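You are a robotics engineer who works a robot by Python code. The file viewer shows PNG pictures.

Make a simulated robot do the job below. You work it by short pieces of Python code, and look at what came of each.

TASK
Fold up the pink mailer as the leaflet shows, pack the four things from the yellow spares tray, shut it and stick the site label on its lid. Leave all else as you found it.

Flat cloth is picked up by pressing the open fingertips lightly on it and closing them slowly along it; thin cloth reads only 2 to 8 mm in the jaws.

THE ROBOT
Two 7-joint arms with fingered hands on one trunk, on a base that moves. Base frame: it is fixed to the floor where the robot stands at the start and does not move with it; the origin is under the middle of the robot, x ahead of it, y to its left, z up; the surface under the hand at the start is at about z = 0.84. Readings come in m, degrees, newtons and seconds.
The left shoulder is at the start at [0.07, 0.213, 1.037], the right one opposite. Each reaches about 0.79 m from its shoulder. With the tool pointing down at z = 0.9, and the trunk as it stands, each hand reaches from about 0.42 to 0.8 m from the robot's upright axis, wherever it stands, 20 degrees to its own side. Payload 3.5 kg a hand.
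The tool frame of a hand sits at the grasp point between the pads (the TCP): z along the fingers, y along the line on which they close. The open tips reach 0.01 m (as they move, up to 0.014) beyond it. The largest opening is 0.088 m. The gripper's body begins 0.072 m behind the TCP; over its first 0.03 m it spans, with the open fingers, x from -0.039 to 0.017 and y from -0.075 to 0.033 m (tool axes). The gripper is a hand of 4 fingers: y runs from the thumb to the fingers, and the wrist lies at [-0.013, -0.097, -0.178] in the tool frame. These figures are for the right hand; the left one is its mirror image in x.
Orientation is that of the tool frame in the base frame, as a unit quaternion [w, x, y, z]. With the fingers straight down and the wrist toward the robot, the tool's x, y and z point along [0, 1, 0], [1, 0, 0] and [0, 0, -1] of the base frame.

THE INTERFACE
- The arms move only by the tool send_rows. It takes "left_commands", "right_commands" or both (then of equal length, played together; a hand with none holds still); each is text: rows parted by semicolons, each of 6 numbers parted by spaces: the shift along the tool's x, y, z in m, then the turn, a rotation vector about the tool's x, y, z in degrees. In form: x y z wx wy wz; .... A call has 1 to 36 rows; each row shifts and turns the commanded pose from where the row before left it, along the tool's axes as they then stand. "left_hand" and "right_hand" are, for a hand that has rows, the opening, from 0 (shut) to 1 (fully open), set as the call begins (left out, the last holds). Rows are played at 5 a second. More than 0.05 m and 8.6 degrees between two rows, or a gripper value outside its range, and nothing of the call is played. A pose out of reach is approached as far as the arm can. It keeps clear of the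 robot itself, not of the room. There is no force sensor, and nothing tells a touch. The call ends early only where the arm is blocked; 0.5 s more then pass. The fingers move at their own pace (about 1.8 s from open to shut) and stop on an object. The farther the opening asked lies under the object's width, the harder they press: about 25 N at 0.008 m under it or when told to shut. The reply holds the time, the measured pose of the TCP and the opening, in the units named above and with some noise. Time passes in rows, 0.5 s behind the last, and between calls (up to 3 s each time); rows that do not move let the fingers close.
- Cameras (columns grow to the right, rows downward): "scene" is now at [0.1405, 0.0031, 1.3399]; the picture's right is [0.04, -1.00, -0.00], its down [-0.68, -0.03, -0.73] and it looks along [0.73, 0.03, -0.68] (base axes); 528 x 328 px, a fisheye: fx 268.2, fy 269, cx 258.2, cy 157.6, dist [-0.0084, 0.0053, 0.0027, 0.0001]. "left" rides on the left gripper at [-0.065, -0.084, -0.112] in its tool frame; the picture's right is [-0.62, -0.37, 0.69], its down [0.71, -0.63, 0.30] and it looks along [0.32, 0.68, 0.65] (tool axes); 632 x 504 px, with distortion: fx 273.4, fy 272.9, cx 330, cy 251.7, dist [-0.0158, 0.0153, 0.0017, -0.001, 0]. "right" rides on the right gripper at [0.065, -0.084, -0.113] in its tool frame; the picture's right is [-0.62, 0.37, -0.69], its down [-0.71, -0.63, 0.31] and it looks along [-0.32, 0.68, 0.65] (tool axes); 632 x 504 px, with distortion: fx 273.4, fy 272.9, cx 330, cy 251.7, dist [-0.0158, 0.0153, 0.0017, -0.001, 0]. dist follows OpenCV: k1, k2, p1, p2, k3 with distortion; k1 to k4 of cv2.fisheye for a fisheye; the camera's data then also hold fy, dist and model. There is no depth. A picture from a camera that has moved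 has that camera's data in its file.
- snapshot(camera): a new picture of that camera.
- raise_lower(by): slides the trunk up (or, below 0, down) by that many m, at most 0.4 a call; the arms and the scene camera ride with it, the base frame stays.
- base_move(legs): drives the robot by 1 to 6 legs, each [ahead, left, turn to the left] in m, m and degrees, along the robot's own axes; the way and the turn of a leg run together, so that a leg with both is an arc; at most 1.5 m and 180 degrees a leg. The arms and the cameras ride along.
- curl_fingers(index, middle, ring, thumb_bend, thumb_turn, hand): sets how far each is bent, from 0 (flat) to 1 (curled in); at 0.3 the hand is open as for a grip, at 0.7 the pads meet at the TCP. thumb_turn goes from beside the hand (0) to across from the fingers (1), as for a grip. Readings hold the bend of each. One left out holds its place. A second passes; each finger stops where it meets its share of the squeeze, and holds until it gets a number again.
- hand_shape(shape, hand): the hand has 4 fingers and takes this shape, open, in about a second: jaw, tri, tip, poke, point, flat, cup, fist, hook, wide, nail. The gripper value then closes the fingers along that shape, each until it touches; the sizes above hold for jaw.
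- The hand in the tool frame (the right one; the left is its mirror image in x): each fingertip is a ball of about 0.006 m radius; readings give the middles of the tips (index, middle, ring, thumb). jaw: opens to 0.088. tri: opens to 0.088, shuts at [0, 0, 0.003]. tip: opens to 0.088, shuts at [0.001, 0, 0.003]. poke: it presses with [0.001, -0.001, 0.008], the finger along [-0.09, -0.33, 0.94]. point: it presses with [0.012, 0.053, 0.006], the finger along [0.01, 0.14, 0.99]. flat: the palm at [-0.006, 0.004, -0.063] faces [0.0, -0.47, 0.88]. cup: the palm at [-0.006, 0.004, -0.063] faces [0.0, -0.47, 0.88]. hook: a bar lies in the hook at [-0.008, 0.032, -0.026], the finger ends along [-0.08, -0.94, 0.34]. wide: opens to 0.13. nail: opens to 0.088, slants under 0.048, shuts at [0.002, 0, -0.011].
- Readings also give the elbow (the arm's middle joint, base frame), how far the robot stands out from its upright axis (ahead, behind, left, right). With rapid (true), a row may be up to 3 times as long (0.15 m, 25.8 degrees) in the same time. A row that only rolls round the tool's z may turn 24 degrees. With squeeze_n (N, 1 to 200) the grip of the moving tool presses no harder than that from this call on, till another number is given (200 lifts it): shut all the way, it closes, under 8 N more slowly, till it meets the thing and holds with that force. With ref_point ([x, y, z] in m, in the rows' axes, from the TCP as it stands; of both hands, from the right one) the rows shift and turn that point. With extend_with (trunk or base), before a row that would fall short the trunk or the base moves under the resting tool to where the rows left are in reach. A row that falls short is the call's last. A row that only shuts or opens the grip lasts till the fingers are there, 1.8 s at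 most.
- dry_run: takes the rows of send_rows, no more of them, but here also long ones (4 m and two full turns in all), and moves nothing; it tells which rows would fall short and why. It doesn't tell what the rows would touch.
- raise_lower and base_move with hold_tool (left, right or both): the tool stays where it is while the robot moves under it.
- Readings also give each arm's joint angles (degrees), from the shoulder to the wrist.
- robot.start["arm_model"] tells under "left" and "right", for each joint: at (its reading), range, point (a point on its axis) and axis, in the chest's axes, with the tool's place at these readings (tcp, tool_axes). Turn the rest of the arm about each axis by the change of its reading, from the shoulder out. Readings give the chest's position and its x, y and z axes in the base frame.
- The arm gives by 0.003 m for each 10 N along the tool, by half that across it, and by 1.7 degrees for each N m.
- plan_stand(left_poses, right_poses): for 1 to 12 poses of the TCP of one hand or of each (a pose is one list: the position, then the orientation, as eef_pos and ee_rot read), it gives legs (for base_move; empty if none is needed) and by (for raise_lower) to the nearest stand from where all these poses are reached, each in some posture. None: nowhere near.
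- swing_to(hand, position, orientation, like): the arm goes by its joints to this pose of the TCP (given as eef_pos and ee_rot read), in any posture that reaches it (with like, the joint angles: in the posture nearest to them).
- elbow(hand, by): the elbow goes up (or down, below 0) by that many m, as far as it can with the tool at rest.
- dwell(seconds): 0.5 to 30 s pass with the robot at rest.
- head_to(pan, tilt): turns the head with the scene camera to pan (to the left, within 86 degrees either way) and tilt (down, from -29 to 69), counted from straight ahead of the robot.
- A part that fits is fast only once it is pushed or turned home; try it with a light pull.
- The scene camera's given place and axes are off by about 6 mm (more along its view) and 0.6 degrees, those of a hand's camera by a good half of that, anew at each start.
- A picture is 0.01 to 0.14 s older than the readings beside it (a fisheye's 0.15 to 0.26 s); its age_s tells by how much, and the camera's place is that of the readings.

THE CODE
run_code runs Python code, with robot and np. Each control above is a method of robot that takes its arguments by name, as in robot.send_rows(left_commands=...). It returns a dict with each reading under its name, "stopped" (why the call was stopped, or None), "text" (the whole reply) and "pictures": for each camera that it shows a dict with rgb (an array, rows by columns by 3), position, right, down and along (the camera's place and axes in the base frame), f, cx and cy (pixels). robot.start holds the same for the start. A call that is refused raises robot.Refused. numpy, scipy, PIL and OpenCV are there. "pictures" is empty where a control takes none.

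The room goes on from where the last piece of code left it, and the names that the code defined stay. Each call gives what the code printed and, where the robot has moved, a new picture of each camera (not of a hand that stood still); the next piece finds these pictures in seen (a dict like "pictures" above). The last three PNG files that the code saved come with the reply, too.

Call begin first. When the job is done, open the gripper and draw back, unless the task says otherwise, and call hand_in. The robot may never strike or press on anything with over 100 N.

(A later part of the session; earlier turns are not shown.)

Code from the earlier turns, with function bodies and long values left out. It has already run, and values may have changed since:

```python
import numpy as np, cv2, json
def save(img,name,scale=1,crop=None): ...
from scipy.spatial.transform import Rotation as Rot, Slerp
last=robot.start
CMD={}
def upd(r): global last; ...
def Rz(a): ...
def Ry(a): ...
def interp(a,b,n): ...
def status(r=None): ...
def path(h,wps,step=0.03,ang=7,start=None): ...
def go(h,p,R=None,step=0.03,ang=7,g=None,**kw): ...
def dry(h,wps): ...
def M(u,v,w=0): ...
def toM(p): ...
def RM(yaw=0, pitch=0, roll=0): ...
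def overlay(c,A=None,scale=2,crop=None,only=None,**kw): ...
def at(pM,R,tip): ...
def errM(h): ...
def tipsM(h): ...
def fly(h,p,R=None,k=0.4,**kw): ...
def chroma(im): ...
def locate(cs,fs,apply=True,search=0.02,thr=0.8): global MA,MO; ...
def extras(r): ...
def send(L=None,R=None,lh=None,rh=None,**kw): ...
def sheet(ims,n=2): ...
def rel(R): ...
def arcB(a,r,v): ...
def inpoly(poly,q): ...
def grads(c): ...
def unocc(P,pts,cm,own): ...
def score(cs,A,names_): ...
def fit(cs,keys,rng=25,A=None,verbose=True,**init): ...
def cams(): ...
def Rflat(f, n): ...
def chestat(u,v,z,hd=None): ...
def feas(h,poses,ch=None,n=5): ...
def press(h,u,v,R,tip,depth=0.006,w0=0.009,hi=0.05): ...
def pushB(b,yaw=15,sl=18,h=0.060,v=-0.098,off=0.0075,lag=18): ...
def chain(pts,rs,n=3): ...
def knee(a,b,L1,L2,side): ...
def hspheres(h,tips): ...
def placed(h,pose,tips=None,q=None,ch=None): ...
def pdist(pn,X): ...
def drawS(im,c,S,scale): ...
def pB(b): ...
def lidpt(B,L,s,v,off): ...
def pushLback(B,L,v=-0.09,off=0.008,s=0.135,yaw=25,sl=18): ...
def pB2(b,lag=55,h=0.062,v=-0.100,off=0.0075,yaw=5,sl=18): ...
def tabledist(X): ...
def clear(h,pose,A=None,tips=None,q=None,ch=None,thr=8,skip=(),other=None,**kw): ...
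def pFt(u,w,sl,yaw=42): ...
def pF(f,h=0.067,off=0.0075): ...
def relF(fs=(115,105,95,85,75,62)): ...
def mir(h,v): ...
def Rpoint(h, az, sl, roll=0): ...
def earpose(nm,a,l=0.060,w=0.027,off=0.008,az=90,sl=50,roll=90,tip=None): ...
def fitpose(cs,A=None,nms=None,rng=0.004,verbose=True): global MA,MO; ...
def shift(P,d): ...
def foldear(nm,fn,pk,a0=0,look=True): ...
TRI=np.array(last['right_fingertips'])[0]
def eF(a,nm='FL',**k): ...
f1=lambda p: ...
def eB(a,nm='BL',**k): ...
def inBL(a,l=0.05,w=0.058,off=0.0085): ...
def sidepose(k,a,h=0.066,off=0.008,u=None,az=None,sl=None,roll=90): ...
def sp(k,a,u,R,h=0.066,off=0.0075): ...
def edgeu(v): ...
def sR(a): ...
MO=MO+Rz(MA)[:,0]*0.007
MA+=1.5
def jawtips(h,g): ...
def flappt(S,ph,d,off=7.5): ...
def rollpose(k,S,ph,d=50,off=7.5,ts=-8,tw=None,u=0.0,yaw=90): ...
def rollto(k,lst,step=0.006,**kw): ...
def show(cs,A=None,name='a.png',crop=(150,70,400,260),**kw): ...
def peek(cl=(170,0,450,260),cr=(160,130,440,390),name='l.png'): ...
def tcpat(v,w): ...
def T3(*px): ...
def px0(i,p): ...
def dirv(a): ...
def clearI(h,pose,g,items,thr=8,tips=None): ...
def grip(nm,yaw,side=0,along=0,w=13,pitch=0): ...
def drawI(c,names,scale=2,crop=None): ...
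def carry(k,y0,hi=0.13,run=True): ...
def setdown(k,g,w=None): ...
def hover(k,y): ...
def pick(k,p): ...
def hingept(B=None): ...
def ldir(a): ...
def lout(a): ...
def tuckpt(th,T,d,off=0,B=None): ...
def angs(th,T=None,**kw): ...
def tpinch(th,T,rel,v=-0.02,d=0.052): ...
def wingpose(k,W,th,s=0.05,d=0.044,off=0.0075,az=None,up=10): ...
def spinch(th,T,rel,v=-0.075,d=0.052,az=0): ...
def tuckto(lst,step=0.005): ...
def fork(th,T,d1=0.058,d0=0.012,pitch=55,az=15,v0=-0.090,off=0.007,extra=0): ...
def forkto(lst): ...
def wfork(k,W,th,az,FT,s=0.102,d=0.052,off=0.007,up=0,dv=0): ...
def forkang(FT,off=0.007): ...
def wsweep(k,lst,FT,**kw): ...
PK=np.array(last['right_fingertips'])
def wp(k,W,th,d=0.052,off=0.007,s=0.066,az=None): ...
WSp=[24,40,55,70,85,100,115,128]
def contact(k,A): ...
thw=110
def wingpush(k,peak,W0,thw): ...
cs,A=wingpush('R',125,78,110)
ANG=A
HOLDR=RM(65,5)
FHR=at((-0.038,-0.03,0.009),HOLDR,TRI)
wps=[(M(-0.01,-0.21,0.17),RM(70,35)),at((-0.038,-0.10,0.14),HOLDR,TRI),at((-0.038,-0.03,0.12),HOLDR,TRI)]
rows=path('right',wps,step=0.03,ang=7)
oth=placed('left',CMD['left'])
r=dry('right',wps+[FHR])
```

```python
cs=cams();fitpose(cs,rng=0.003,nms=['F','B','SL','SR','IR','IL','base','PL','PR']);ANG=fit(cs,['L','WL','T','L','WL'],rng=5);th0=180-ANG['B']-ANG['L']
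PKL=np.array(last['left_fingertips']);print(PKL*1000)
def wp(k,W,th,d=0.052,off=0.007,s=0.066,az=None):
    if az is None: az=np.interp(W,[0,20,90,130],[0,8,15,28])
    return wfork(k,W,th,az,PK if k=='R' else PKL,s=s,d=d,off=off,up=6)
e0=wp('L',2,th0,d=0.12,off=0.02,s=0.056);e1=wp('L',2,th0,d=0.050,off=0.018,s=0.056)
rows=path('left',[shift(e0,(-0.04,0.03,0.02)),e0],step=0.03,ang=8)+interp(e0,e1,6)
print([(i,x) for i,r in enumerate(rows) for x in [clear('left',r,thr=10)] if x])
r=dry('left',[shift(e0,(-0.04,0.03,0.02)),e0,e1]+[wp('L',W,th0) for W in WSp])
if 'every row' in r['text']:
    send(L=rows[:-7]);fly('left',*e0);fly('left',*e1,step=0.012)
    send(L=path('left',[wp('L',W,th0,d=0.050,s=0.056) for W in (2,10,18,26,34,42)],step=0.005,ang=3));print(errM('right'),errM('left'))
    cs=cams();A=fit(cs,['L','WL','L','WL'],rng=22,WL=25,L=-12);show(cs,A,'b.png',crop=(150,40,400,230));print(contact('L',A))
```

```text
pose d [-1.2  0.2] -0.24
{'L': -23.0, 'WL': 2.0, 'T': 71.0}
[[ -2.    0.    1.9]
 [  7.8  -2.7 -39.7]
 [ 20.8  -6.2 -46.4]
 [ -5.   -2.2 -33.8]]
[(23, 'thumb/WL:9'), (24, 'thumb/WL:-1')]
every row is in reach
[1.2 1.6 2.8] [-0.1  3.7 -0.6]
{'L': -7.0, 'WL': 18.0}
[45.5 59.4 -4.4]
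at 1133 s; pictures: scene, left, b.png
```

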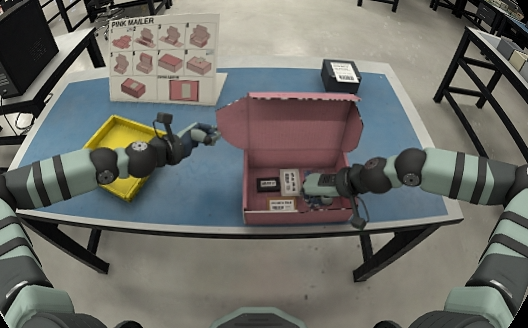

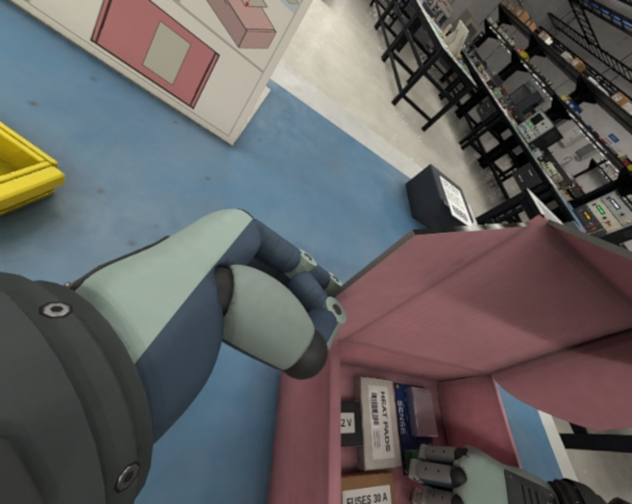

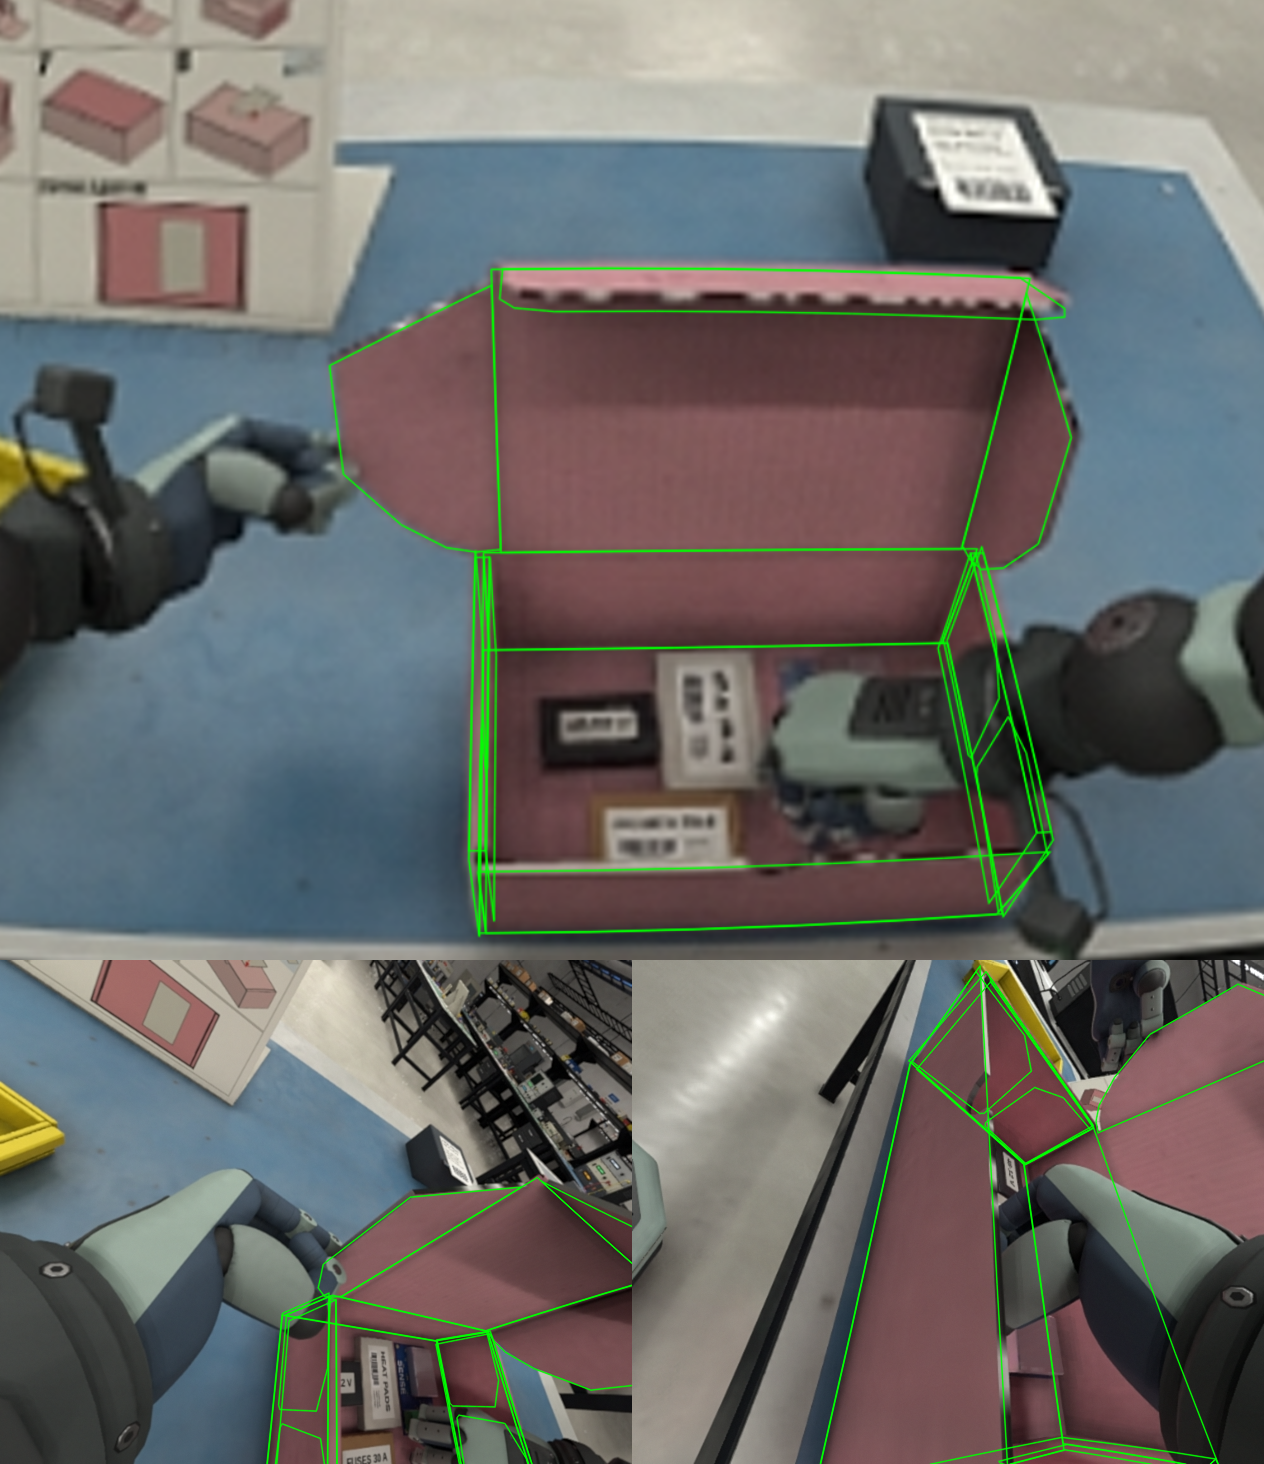

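```python
go('right',*shift(CMD['right'],(0,0,-0.004)),step=0.002)
for W in (50,58,66):
    go('left',*wp('L',W,th0-2,d=0.050,s=0.056),step=0.003,ang=3);print(W,errM('right'),errM('left'))
cs=cams();A=fit(cs,['L','WL','L','WL'],rng=22,WL=55,L=-12);show(cs,A,'b.png',crop=(150,40,400,230));print(contact('L',A))
```

```text
50 [1.1 2.  5.9] [ 1.4  5.2 -1.4]
58 [0.4 1.7 6. ] [ 0.7  2.8 -1.3]
66 [0.5 1.8 5.8] [-1.   2.  -0.7]
{'L': -7.0, 'WL': 58.5}
[45.6 67.3 -7. ]
at 1137 s; pictures: scene, left, b.png
```

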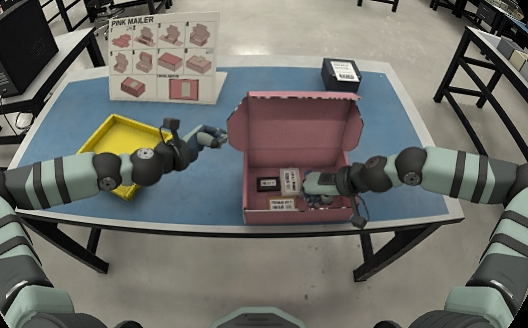

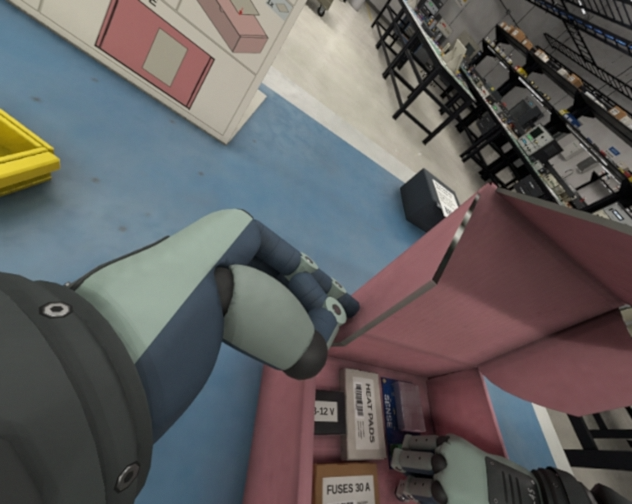

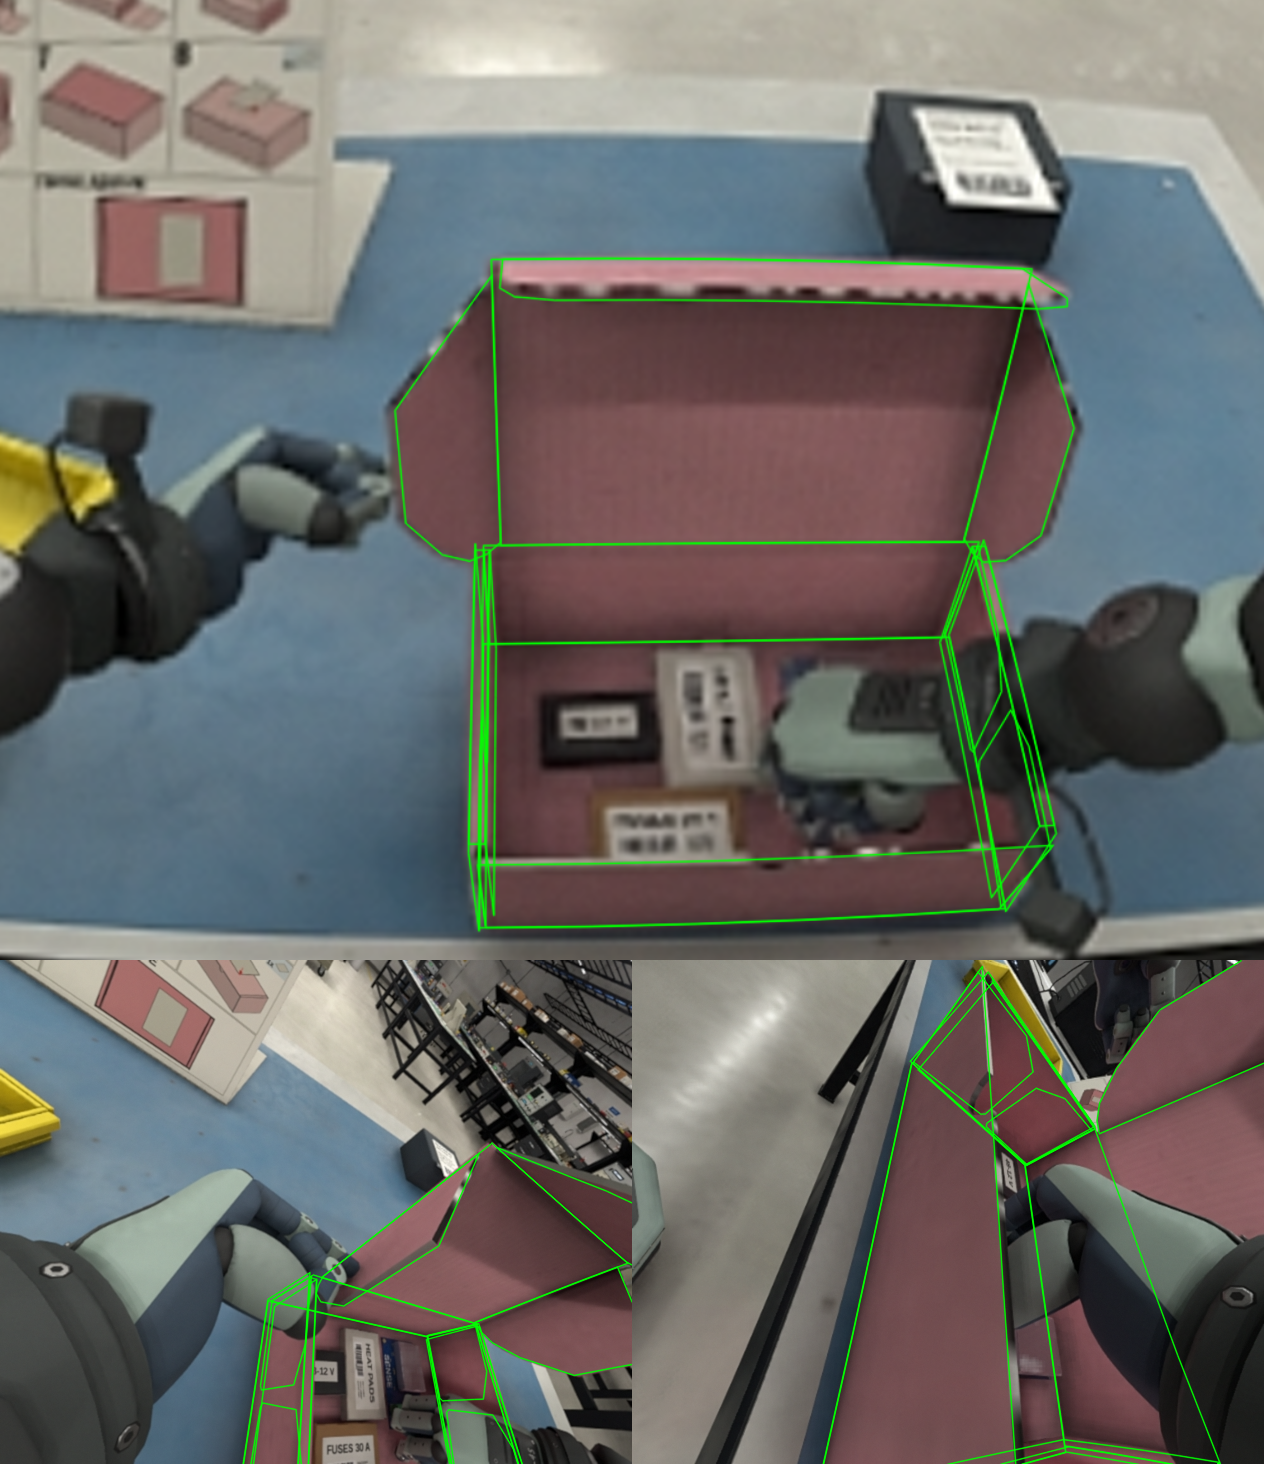

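```python
lst=[(62,99),(70,102),(78,104),(86,105),(94,105),(102,105),(110,105),(116,105),(121,105)]
send(L=path('left',[wp('L',W,th,d=0.046,s=0.067) for W,th in lst],step=0.005,ang=3));print(errM('right'),errM('left'))
cs=cams();A=fit(cs,['L','WL','L','WL'],rng=12,WL=118,L=-15);print(contact('L',A))
send(L=path('left',[wp('L',W,105,d=0.048,off=0.009) for W in (112,100,90,80,70)]+[wp('L',70,105,d=0.055,off=0.04)],step=0.008,ang=4))
cs=cams();fitpose(cs,A={**A,'WL':80},rng=0.003,nms=['F','B','SL','SR','IR','IL','base','PL','PR']);A=fit(cs,['WL','L','WL','L','T','WR'],rng=10,A=A,WL=80);show(cs,A,'b.png',crop=(150,40,400,230))
```

```text
[0.  1.2 7.3] [-1.2  0.1  0.8]
{'L': -14.0, 'WL': 118.0}
[53.1 69.6 -6.9]
pose d [-0.5 -0.7] 0.08
{'WL': 78.0, 'L': -15.5, 'T': 70.0, 'WR': 85.0}
at 1144 s; pictures: scene, left, b.png
```

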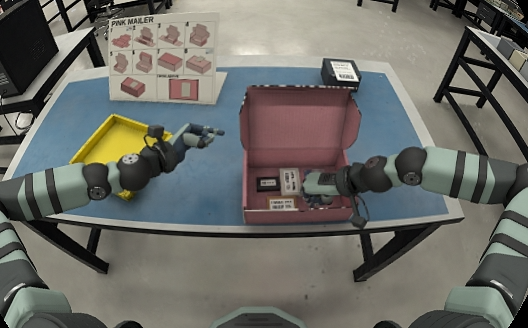

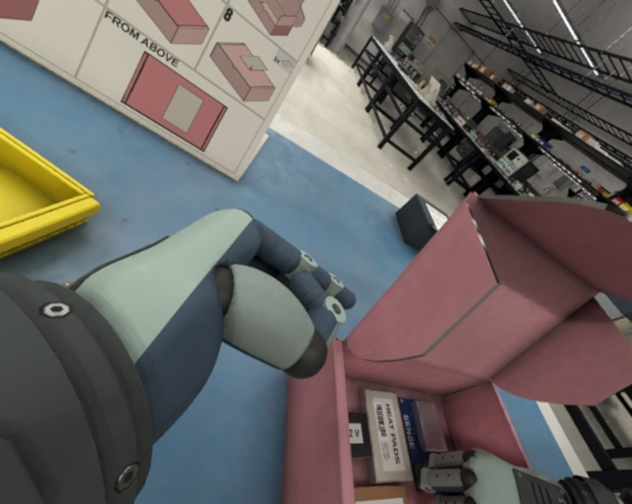

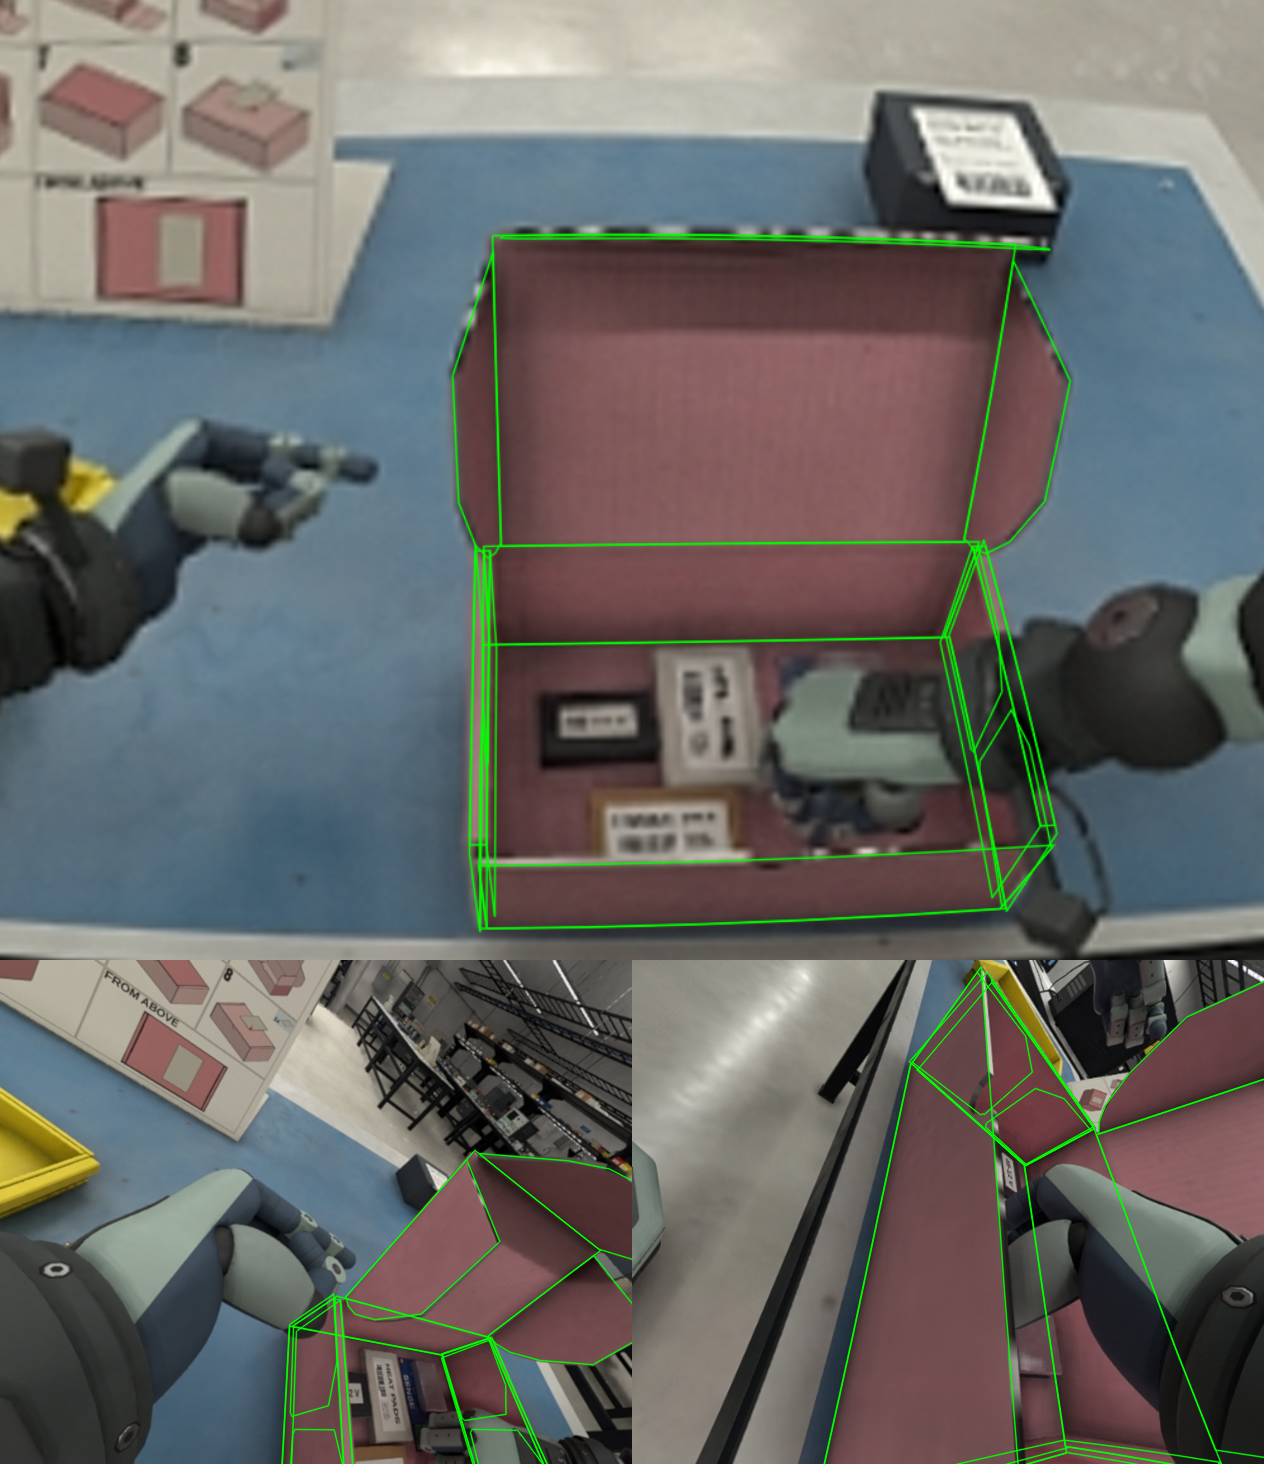

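```python
ANG=A
cs,A=wingpush('L',124,78,104);show(cs,A,'b.png',crop=(150,40,400,230));ANG=A;print(ANG)
```

```text
[0.4 2.5 7.1] [-0.9  1.9  0.3]
{'L': -17.5, 'WL': 120.0}
[57.2 62.8 -7.9]
pose d [-0.2  0.5] -0.16
{'WL': 85.0, 'L': -18.0}
{'F': 85.0, 'B': 89.5, 'FL': 90, 'FR': 90, 'BL': 90, 'BR': 90, 'SL': 89.5, 'SR': 90.5, 'PL': 90, 'PR': 90, 'IL': 90, 'IR': 90, 'L': -18.0, 'WL': 85.0, 'WR': 85.0, 'T': 70.0}
at 1152 s; pictures: scene, left, b.png
```

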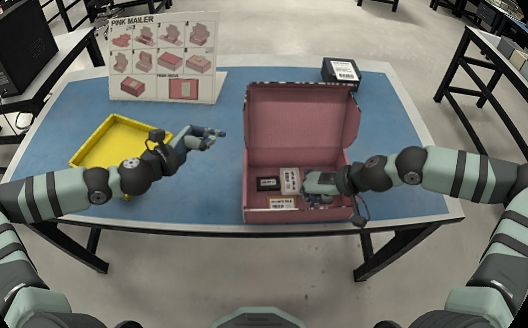

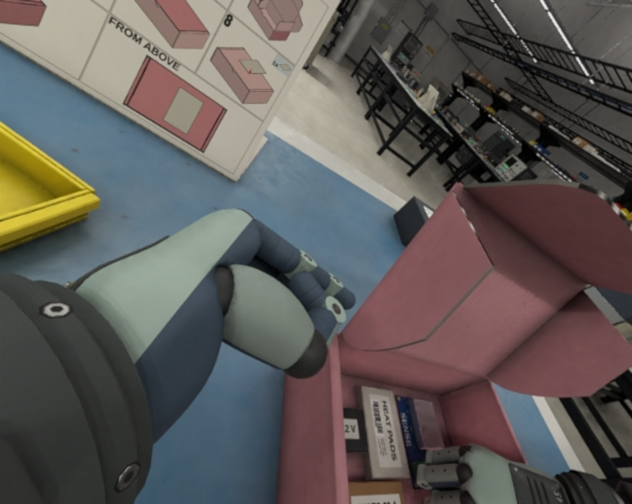

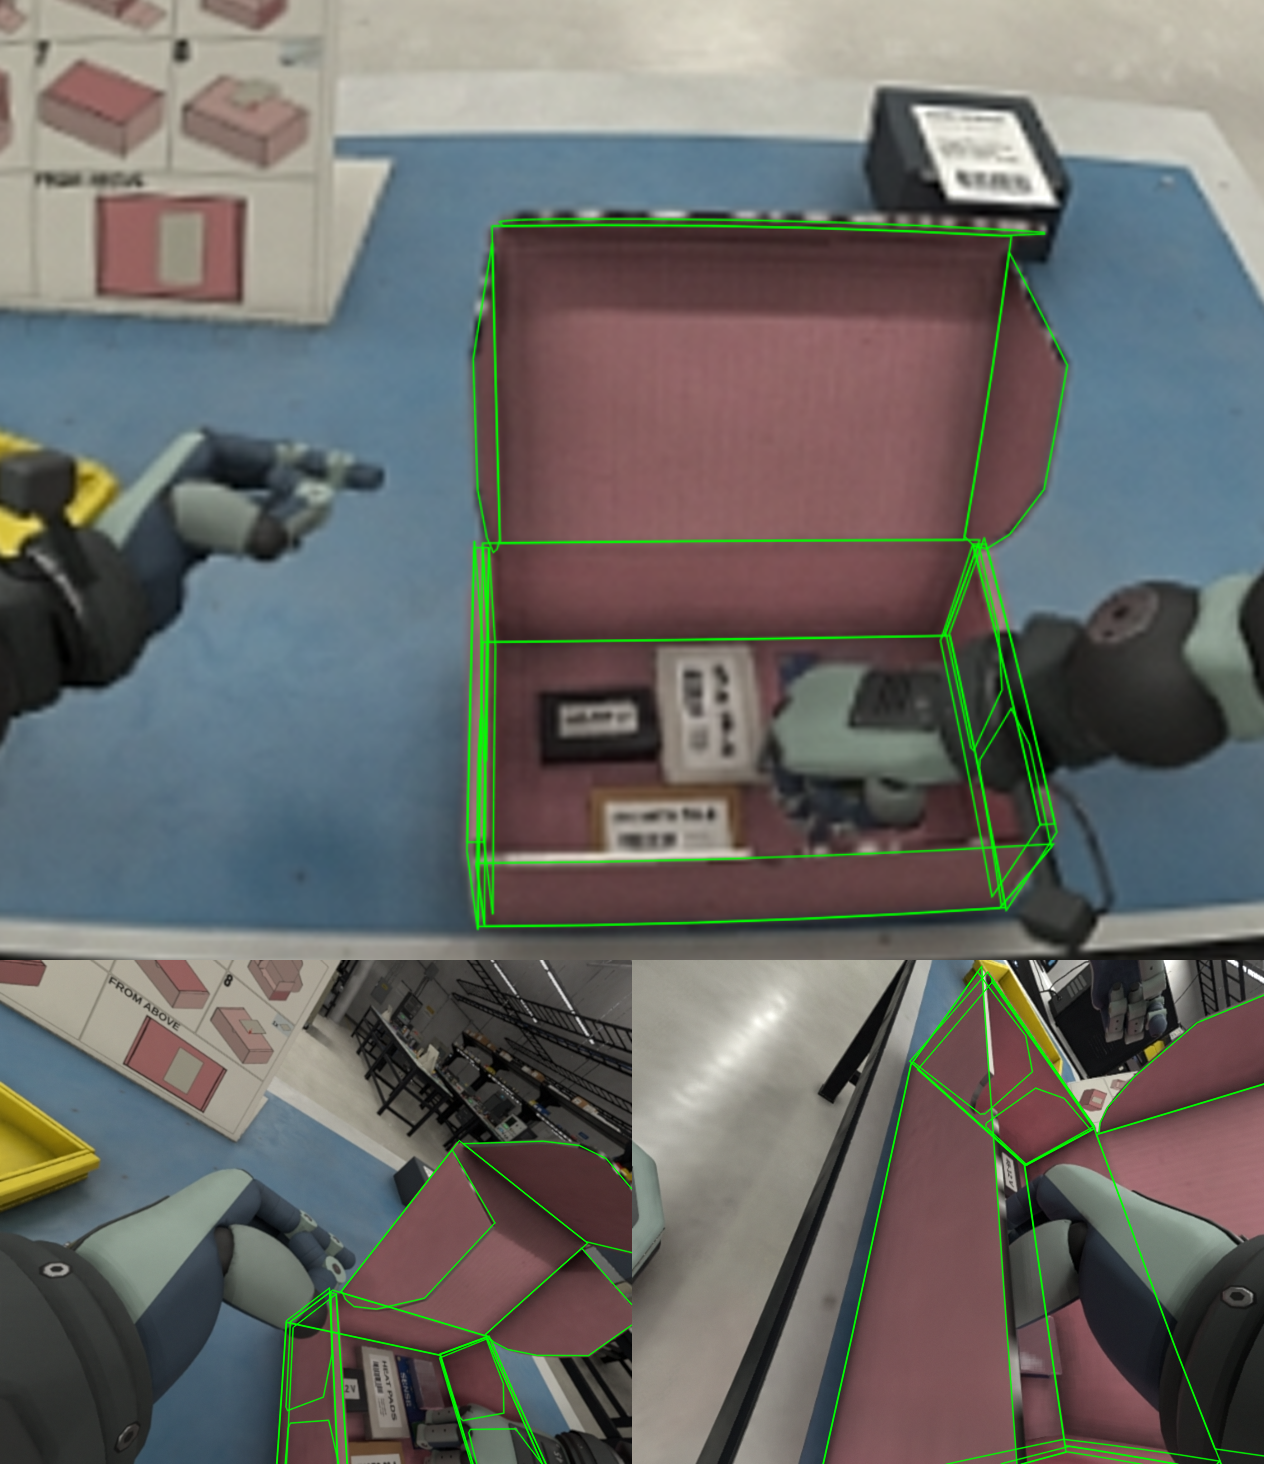

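```python
ANG['F']=87;th0=180-ANG['B']-ANG['L']
def lidpt2(th,s,off): return hingept()+s*ldir(th)+off*lout(th)
def lidpoke(th,s=0.125,v=0.078,off=0.007,tilt=None,az=10):
    # left poke finger on the lid's outer face, coming from the left
    p=lidpt2(th,s,off)
    if tilt is None: tilt=np.interp(th,[0,40,110],[55,40,5])
    e=ldir(th);o=lout(th);E=np.array([e[0],0,e[1]]);O=np.array([o[0],0,o[1]]);I=np.array([0,-1.,0])
    t=np.radians(tilt);z=I*np.cos(t)-O*np.sin(t);y=O*np.cos(t)+I*np.sin(t);R=np.c_[np.cross(y,z),y,z]
    R=Rot.from_rotvec(np.cross(z,-E)*np.radians(az)).as_matrix()@R
    return at((p[0],v,p[1]),Rz(MA)@R,PKL[0])
def closegrip(th,T,v=-0.02,a=0.032,b=0.043,off=0.007,g=None,pitch=None):
    F=lidpt2(th,0.1545-a,off)
    if g is None:
        Th=tuckpt(th,T,b,off);e=F-Th;g=(np.linalg.norm(e)*1000-12)/88;pitch=np.degrees(np.arctan2(e[1],e[0]))
    Tt=jawtips('left',g);ft=Tt[1].copy();ft[0]=0
    return at((F[0],v,F[1]),RM(0,pitch),ft),g,pitch
SP=at((-0.005,-0.1205,0.089),RM(90,50),TRI)
ths=[th0,95,80,65,50,36]
psA=[lidpoke(t) for t in ths]
for t,p in zip(ths,psA): print(t,clear('left',p,tips=PKL,other=placed('right',SP,PK),thr=10,**angs(t)),'| R:',clear('right',SP,tips=PK,thr=6,**angs(t,WR=89)))
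CG=[(70,70,dict(g=0.9,pitch=-3)),(55,70,dict(g=0.8,pitch=-2)),(42,70,{}),(38,88,{}),(36,104,{}),(27,104,{}),(20,102,{}),(12,95,dict(g=1,pitch=30)),(0,88,dict(g=1,pitch=25))]
psB=[]
for t,T,kw in CG:
    p,g,pi=closegrip(t,T,**kw);psB.append(p);print(t,T,'g %.2f pitch %.0f'%(g,pi),clear('left',p,tips=jawtips('left',g),other=placed('right',SP,PK),thr=8,**angs(t,T,WR=89,WL=89)),'| R:',clear('right',SP,tips=PK,thr=6,**angs(t,T,WR=89)))
for cu,cv,cz in [(-0.46,0.09,1.135),(-0.46,0,1.135),(-0.52,-0.03,1.135),(-0.52,-0.06,1.2),(-0.56,-0.06,1.135),(-0.50,-0.1,1.2)]:
    ch=chestat(cu,cv,cz);o=[]
    for h,ps in [('left',psA),('left',psB),('right',[SP])]:
        f=feas(h,ps,ch,n=6);o.append(None if f is None else int(f[0].min()))
    print(cu,cv,cz,o)
```

```text
108.5 thumb/WL:-8 thumb/L:-6 ring/L:-2 ring/WL:-2 index/L:-1 middle/L:2 middle/WL:2 | R: index/PR:2 index/SR:2 index/IR:3
95 thumb/WL:-9 thumb/L:-8 index/L:0 ring/L:2 ring/WL:2 middle/L:6 middle/WL:6 | R: index/PR:2 index/SR:2 index/IR:3
80 thumb/WL:-7 thumb/L:-6 index/L:-1 ring/L:6 ring/WL:6 middle/L:9 | R: index/PR:2 index/SR:2 index/IR:3
65 thumb/L:-7 thumb/WL:-5 index/L:0 | R: index/PR:2 index/SR:2 index/IR:3 index/WR:3
50 thumb/L:-4 thumb/WL:-3 index/L:-1 | R: index/WR:-1 index/PR:2 index/SR:2 index/IR:3
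36 index/L:0 thumb/L:0 thumb/WL:1 | R: index/WR:-1 index/PR:2 index/SR:2 index/IR:3
70 70 g 0.90 pitch -3 thumb/T:-6 index/L:-1 middle/L:0 ring/L:1 | R: index/PR:2 index/SR:2 index/IR:3 index/WR:6
55 70 g 0.80 pitch -2 thumb/T:-5 middle/L:-1 index/L:0 ring/L:1 | R: index/WR:-1 index/PR:2 index/SR:2 index/IR:3
42 70 g 0.66 pitch -2 index/L:0 middle/L:0 thumb/T:0 ring/L:2 | R: index/WR:-1 index/PR:2 index/SR:2 index/IR:3
38 88 g 0.59 pitch 13 index/L:-1 middle/L:-1 thumb/T:0 ring/L:1 | R: index/WR:-1 index/PR:2 index/SR:2 index/IR:3
36 104 g 0.52 pitch 25 index/L:0 middle/L:0 thumb/T:0 ring/L:1 | R: index/WR:-1 index/PR:2 index/SR:2 index/IR:3
27 104 g 0.52 pitch 34 index/L:-1 middle/L:-1 thumb/T:0 ring/L:1 | R: index/WR:0 index/PR:2 index/SR:2 index/IR:3
20 102 g 0.53 pitch 39 index/L:-1 middle/L:-1 thumb/T:0 ring/L:1 thumb/F:4 | R: index/WR:0 index/PR:2 index/SR:2 index/IR:3 index/L:5
12 95 g 1.00 pitch 30 index/L:0 middle/L:0 ring/L:2 | R: index/WR:0 index/L:2 index/PR:2 index/SR:2 index/IR:3
0 88 g 1.00 pitch 25 index/L:-1 middle/L:-1 ring/L:2 | R: index/PR:2 index/SR:2 index/IR:3 index/L:5 index/WR:5
-0.46 0.09 1.135 [38, -67, 45]
-0.46 0 1.135 [39, -53, 51]
-0.52 -0.03 1.135 [57, -28, 57]
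-0.52 -0.06 1.2 [50, -38, 57]
-0.56 -0.06 1.135 [46, -9, 54]
-0.5 -0.1 1.2 [42, -46, 58]
at 1152 s; pictures: none, as the robot has not moved
```

```python
def closegrip(th,T,v=-0.01,a=0.034,b=0.043,off=0.007,g=None,ang=None,yaw=-35,p0=25):
    # ang: slope of the thumb->finger line in the (u,w) plane; v: where the thumb is
    F=lidpt2(th,0.1545-a,off);R0_=Rz(-MA)@RM(yaw,p0)
    def vec(g):
        T_=jawtips('left',g);return R0_@((T_[0]+T_[1])/2-T_[3])
    if g is None:
        e=F-tuckpt(th,T,b,off);gs=np.linspace(0,1,101);g=float(np.interp(np.linalg.norm(e),[np.linalg.norm(vec(x)[[0,2]]) for x in gs],gs));ang=np.degrees(np.arctan2(e[1],e[0]))
    e0=vec(g);al=np.degrees(np.arctan2(e0[2],e0[0]))-ang;R1=Ry(al)@R0_
    T_=jawtips('left',g);ft=(T_[0]+T_[1])/2
    p,R=at((F[0],v+e0[1],F[1]),Rz(MA)@R1,ft)
    # set the lowest fingertip on the lid
    X=toM(p+T_[:3]@R.T);o=lout(th);dist=(X[:,[0,2]]-hingept())@o;dn=off-dist.min()
    p=p+Rz(MA)@np.array([o[0],0,o[1]])*dn*1.0
    return (p,R),g,ang
SP=at((-0.005,-0.1212,0.088),RM(90,62),TRI)
def lidp(t): return lidpoke(t,v=0.096,tilt=np.interp(t,[0,40,110],[55,45,12]))
psA=[lidp(t) for t in ths]
for t,p in zip(ths,psA): print(t,clear('left',p,tips=PKL,other=placed('right',SP,PK),thr=6,**angs(t)),'| R:',clear('right',SP,tips=PK,thr=6,**angs(t,WR=89)))
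CG=[(70,70,dict(g=1,ang=-12)),(55,70,dict(g=0.95,ang=-6)),(42,70,{}),(38,88,{}),(36,104,{}),(27,104,{}),(20,102,{}),(12,95,dict(g=1,ang=30)),(0,88,dict(g=1,ang=28))]
for yaw,p0 in [(-30,20),(-45,25)]:
    psB=[]
    for t,T,kw in CG:
        p,g,pi=closegrip(t,T,yaw=yaw,p0=p0,**kw);psB.append(p);print(t,T,'g %.2f ang %.0f'%(g,pi),clear('left',p,tips=jawtips('left',g),other=placed('right',SP,PK),thr=8,**angs(t,T,WR=89,WL=89)))
    for cu,cv,cz in [(-0.46,0.09,1.135),(-0.46,0,1.135),(-0.52,-0.03,1.135),(-0.52,0.03,1.2),(-0.56,-0.03,1.135)]:
        ch=chestat(cu,cv,cz);o=[]
        for h,ps in [('left',psA),('left',psB),('right',[SP])]:
            f=feas(h,ps,ch,n=6);o.append(None if f is None else f[0].astype(int).tolist())
        print(cu,cv,cz,o)
```

```text
108.5 index/L:0 thumb/WL:2 thumb/L:4 | R: index/PR:1 index/SR:1 index/IR:2
95 index/L:0 thumb/WL:3 thumb/L:4 | R: index/PR:1 index/SR:1 index/IR:2
80 index/L:0 thumb/L:5 thumb/WL:5 | R: index/PR:1 index/SR:1 index/IR:2
65 index/L:-1 thumb/L:6 thumb/WL:6 | R: index/PR:1 index/SR:1 index/IR:2
50 index/L:-1 | R: index/WR:0 index/PR:1 index/SR:1 index/IR:2
36 index/L:0 | R: index/WR:0 index/PR:1 index/SR:1 index/IR:2
70 70 g 1.00 ang -12 thumb/T:-7 index/L:0 middle/L:4
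55 70 g 0.95 ang -6 thumb/T:-6 index/L:0 middle/L:3 ring/L:8
42 70 g 0.77 ang -3 index/L:-1 thumb/T:0 middle/L:2 ring/L:6
38 88 g 0.70 ang 11 thumb/T:-1 index/L:0 middle/L:3
36 104 g 0.61 ang 23 thumb/T:-1 index/L:0 middle/L:4
27 104 g 0.61 ang 32 thumb/T:-1 index/L:0 middle/L:4
20 102 g 0.62 ang 38 index/L:-1 thumb/T:-1 middle/L:4 thumb/F:6
12 95 g 1.00 ang 30 index/L:0 middle/L:2 ring/L:7
0 88 g 1.00 ang 28 index/L:-1 middle/L:0 ring/L:4
-0.46 0.09 1.135 [[59, 55, 52, 49, 45, 39], [27, 29, 29, 25, 19, 7, -6, 1, 1], [36]]
-0.46 0 1.135 [[61, 58, 55, 51, 47, 41], [20, 15, 15, 12, 7, 1, -9, 1, 1], [43]]
-0.52 -0.03 1.135 [[56, 61, 59, 57, 56, 59], [30, 32, 34, 22, 16, 11, 9, 9, 10], [49]]
-0.52 0.03 1.2 [[55, 59, 61, 62, 59, 58], [33, 35, 37, 30, 25, 22, 22, 22, 24], [32]]
-0.56 -0.03 1.135 [[30, 39, 44, 49, 47, 42], [34, 37, 38, 32, 25, 19, 17, 17, 18], [41]]
70 70 g 1.00 ang -12 thumb/T:-7 index/L:0 middle/L:4
55 70 g 0.95 ang -6 thumb/T:-6 index/L:0 middle/L:2 ring/L:8
42 70 g 0.90 ang -3 thumb/T:-1 index/L:0 middle/L:1 ring/L:4
38 88 g 0.82 ang 11 index/L:-1 thumb/T:-1 middle/L:2 ring/L:8
36 104 g 0.72 ang 23 thumb/T:-1 index/L:0 middle/L:4
27 104 g 0.72 ang 32 index/L:-1 thumb/T:-1 middle/L:4
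20 102 g 0.73 ang 38 thumb/T:-1 index/L:0 middle/L:4 thumb/F:6
12 95 g 1.00 ang 30 index/L:-1 middle/L:1 ring/L:5
0 88 g 1.00 ang 28 middle/L:-1 index/L:0 ring/L:1
-0.46 0.09 1.135 [[59, 55, 52, 49, 45, 39], [32, 35, 36, 29, 23, 19, 17, 18, 19], [36]]
-0.46 0 1.135 [[61, 58, 55, 51, 47, 41], [47, 36, 28, 18, 12, 7, 5, 6, 7], [43]]
-0.52 -0.03 1.135 [[56, 61, 59, 57, 56, 59], [44, 48, 41, 29, 22, 16, 14, 15, 16], [49]]
-0.52 0.03 1.2 [[55, 59, 61, 62, 59, 58], [33, 37, 38, 34, 29, 25, 24, 25, 27], [32]]
-0.56 -0.03 1.135 [[30, 39, 44, 49, 47, 42], [32, 36, 37, 34, 31, 25, 22, 23, 24], [41]]
at 1152 s; pictures: none, as the robot has not moved
```

```python
RS=RM(90,62)
go('right',*shift(CMD['right'],(0,0,0.025)),step=0.01)
wps=[at((-0.038,-0.03,0.115),HOLDR,TRI),at((-0.04,-0.13,0.12),RM(75,30),TRI),at((-0.028,-0.135,0.11),RS,TRI)]
rows=path('right',wps,step=0.025,ang=7)
print([(i,x) for i,r in enumerate(rows) for x in [clear('right',r,thr=12)] if x]);r=dry('right',wps)
if 'every row' in r['text']:
    send(R=rows[:-1]);fly('right',*wps[-1]);fly('right',*at((-0.025,-0.1215,0.098),RS,PK[0]),step=0.01);send(R=[CMD['right']]*2)
    cs=cams();fitpose(cs,rng=0.002,nms=['F','B','SL','SR','IR','IL','base','PL','PR']);print(tipsM('right')[0],last['right_fingertips'][0])
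    ANG=fit(cs,['F','B','L','T','WL','WR'],rng=3)
    save(np.hstack([overlay(cs[2],scale=3,crop=(170,170,450,430),only=['PR','SR','F']),cv2.resize(cs[2]['rgb'][170:430,170:450],None,fx=3,fy=3,interpolation=cv2.INTER_CUBIC)]),'r.png')
```

```text
[]
every row is in reach
pose d [-0.3 -1. ] 0.27
[ -25.4 -122.8   97.6] [0.0025, 0.0002, 0.0025]
{'F': 86.0, 'B': 86.5, 'L': -12.5, 'T': 70.0, 'WL': 84.5, 'WR': 85.5}
at 1159 s; pictures: scene, right, r.png
```

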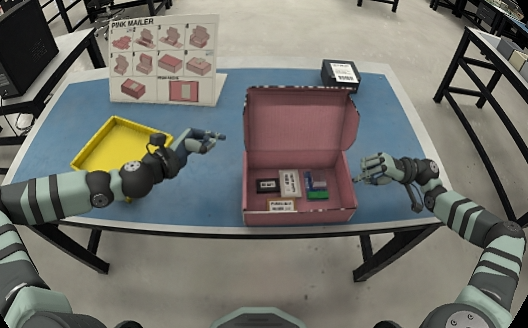

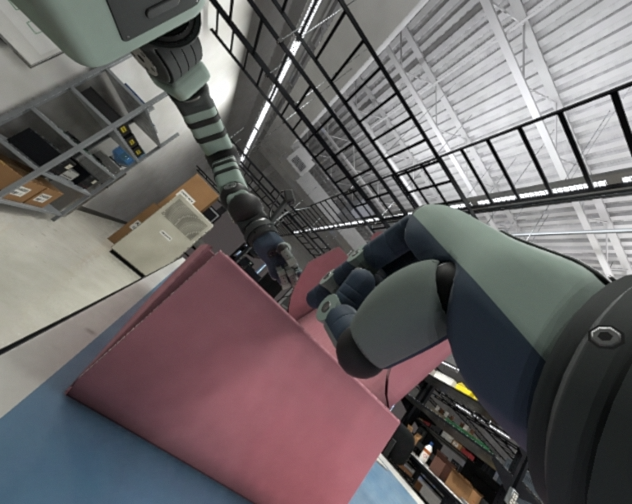

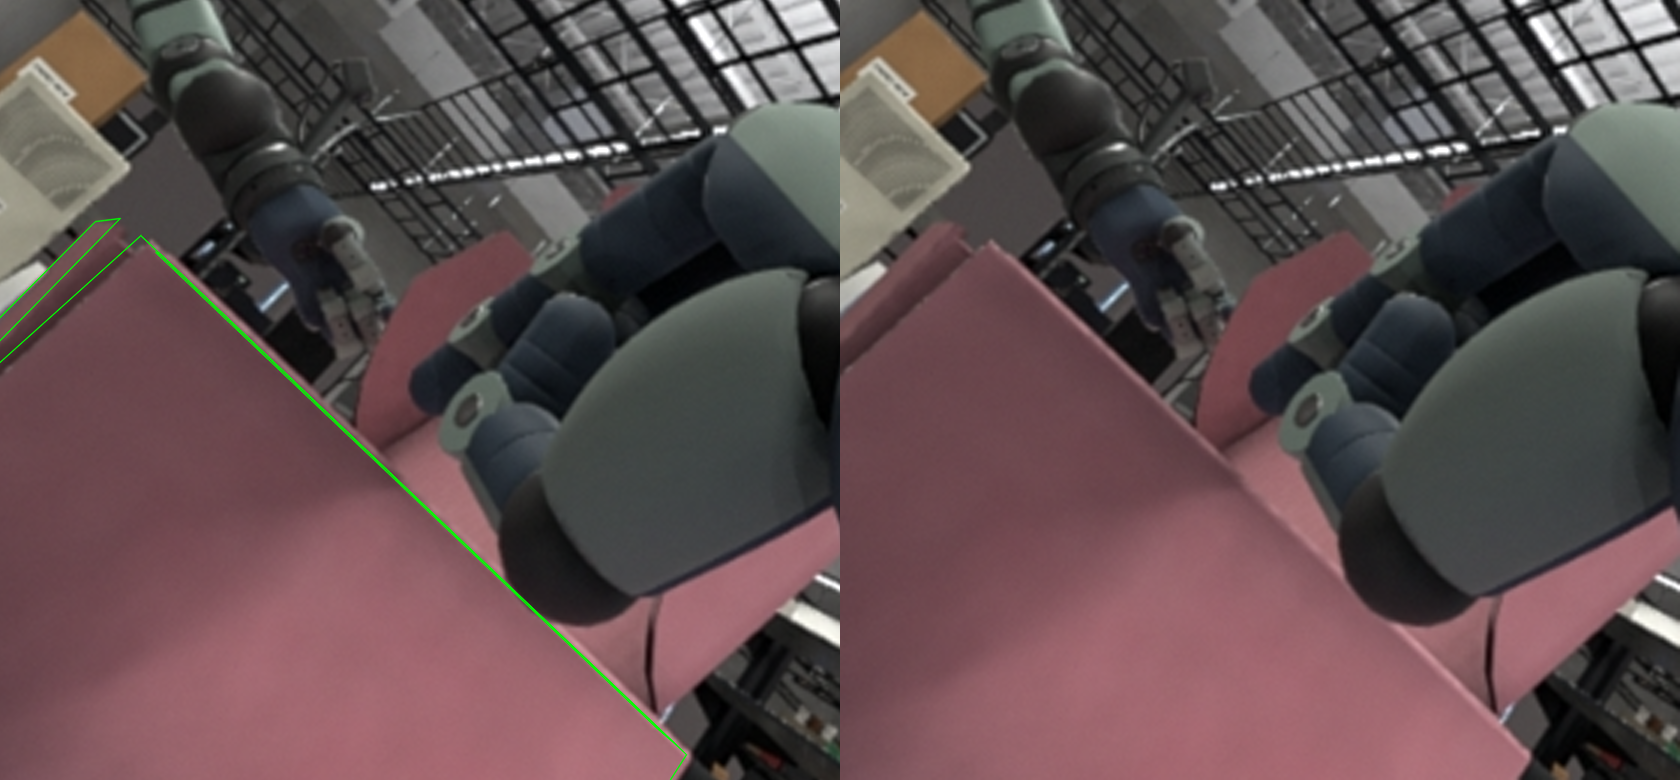

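```python
status()
cs=cams()
print(ANG, MO, MA)
show(cs,ANG,'b.png',crop=(150,40,400,230))
import inspect
```

```text
left pos [0.6437 0.1989 0.9919] err [-0.0002  0.001  -0.0004] angerr 0.2 open 0.0 poke q [96.6, 61.5, 59.8, 125.0, -9.7, 22.4, -0.4]
right pos [ 0.4845 -0.059   0.9386] err [-0.0001 -0.0009  0.    ] angerr 0.0 open 0.0 poke q [61.0, 64.0, 83.3, 79.5, -46.6, -76.2, -80.0]
t 1159.2 base [0.1328, 0.2844, -18.2] chest [0.1351, 0.2838, 1.1306] stopped None
{'F': 86.0, 'B': 86.5, 'FL': 90, 'FR': 90, 'BL': 90, 'BR': 90, 'SL': 89.5, 'SR': 90.5, 'PL': 90, 'PR': 90, 'IL': 90, 'IR': 90, 'L': -12.5, 'WL': 84.5, 'WR': 85.5, 'T': 70.0} [0.5431 0.0538 0.84  ] -17.05140559183879
at 1159 s; pictures: b.png
```

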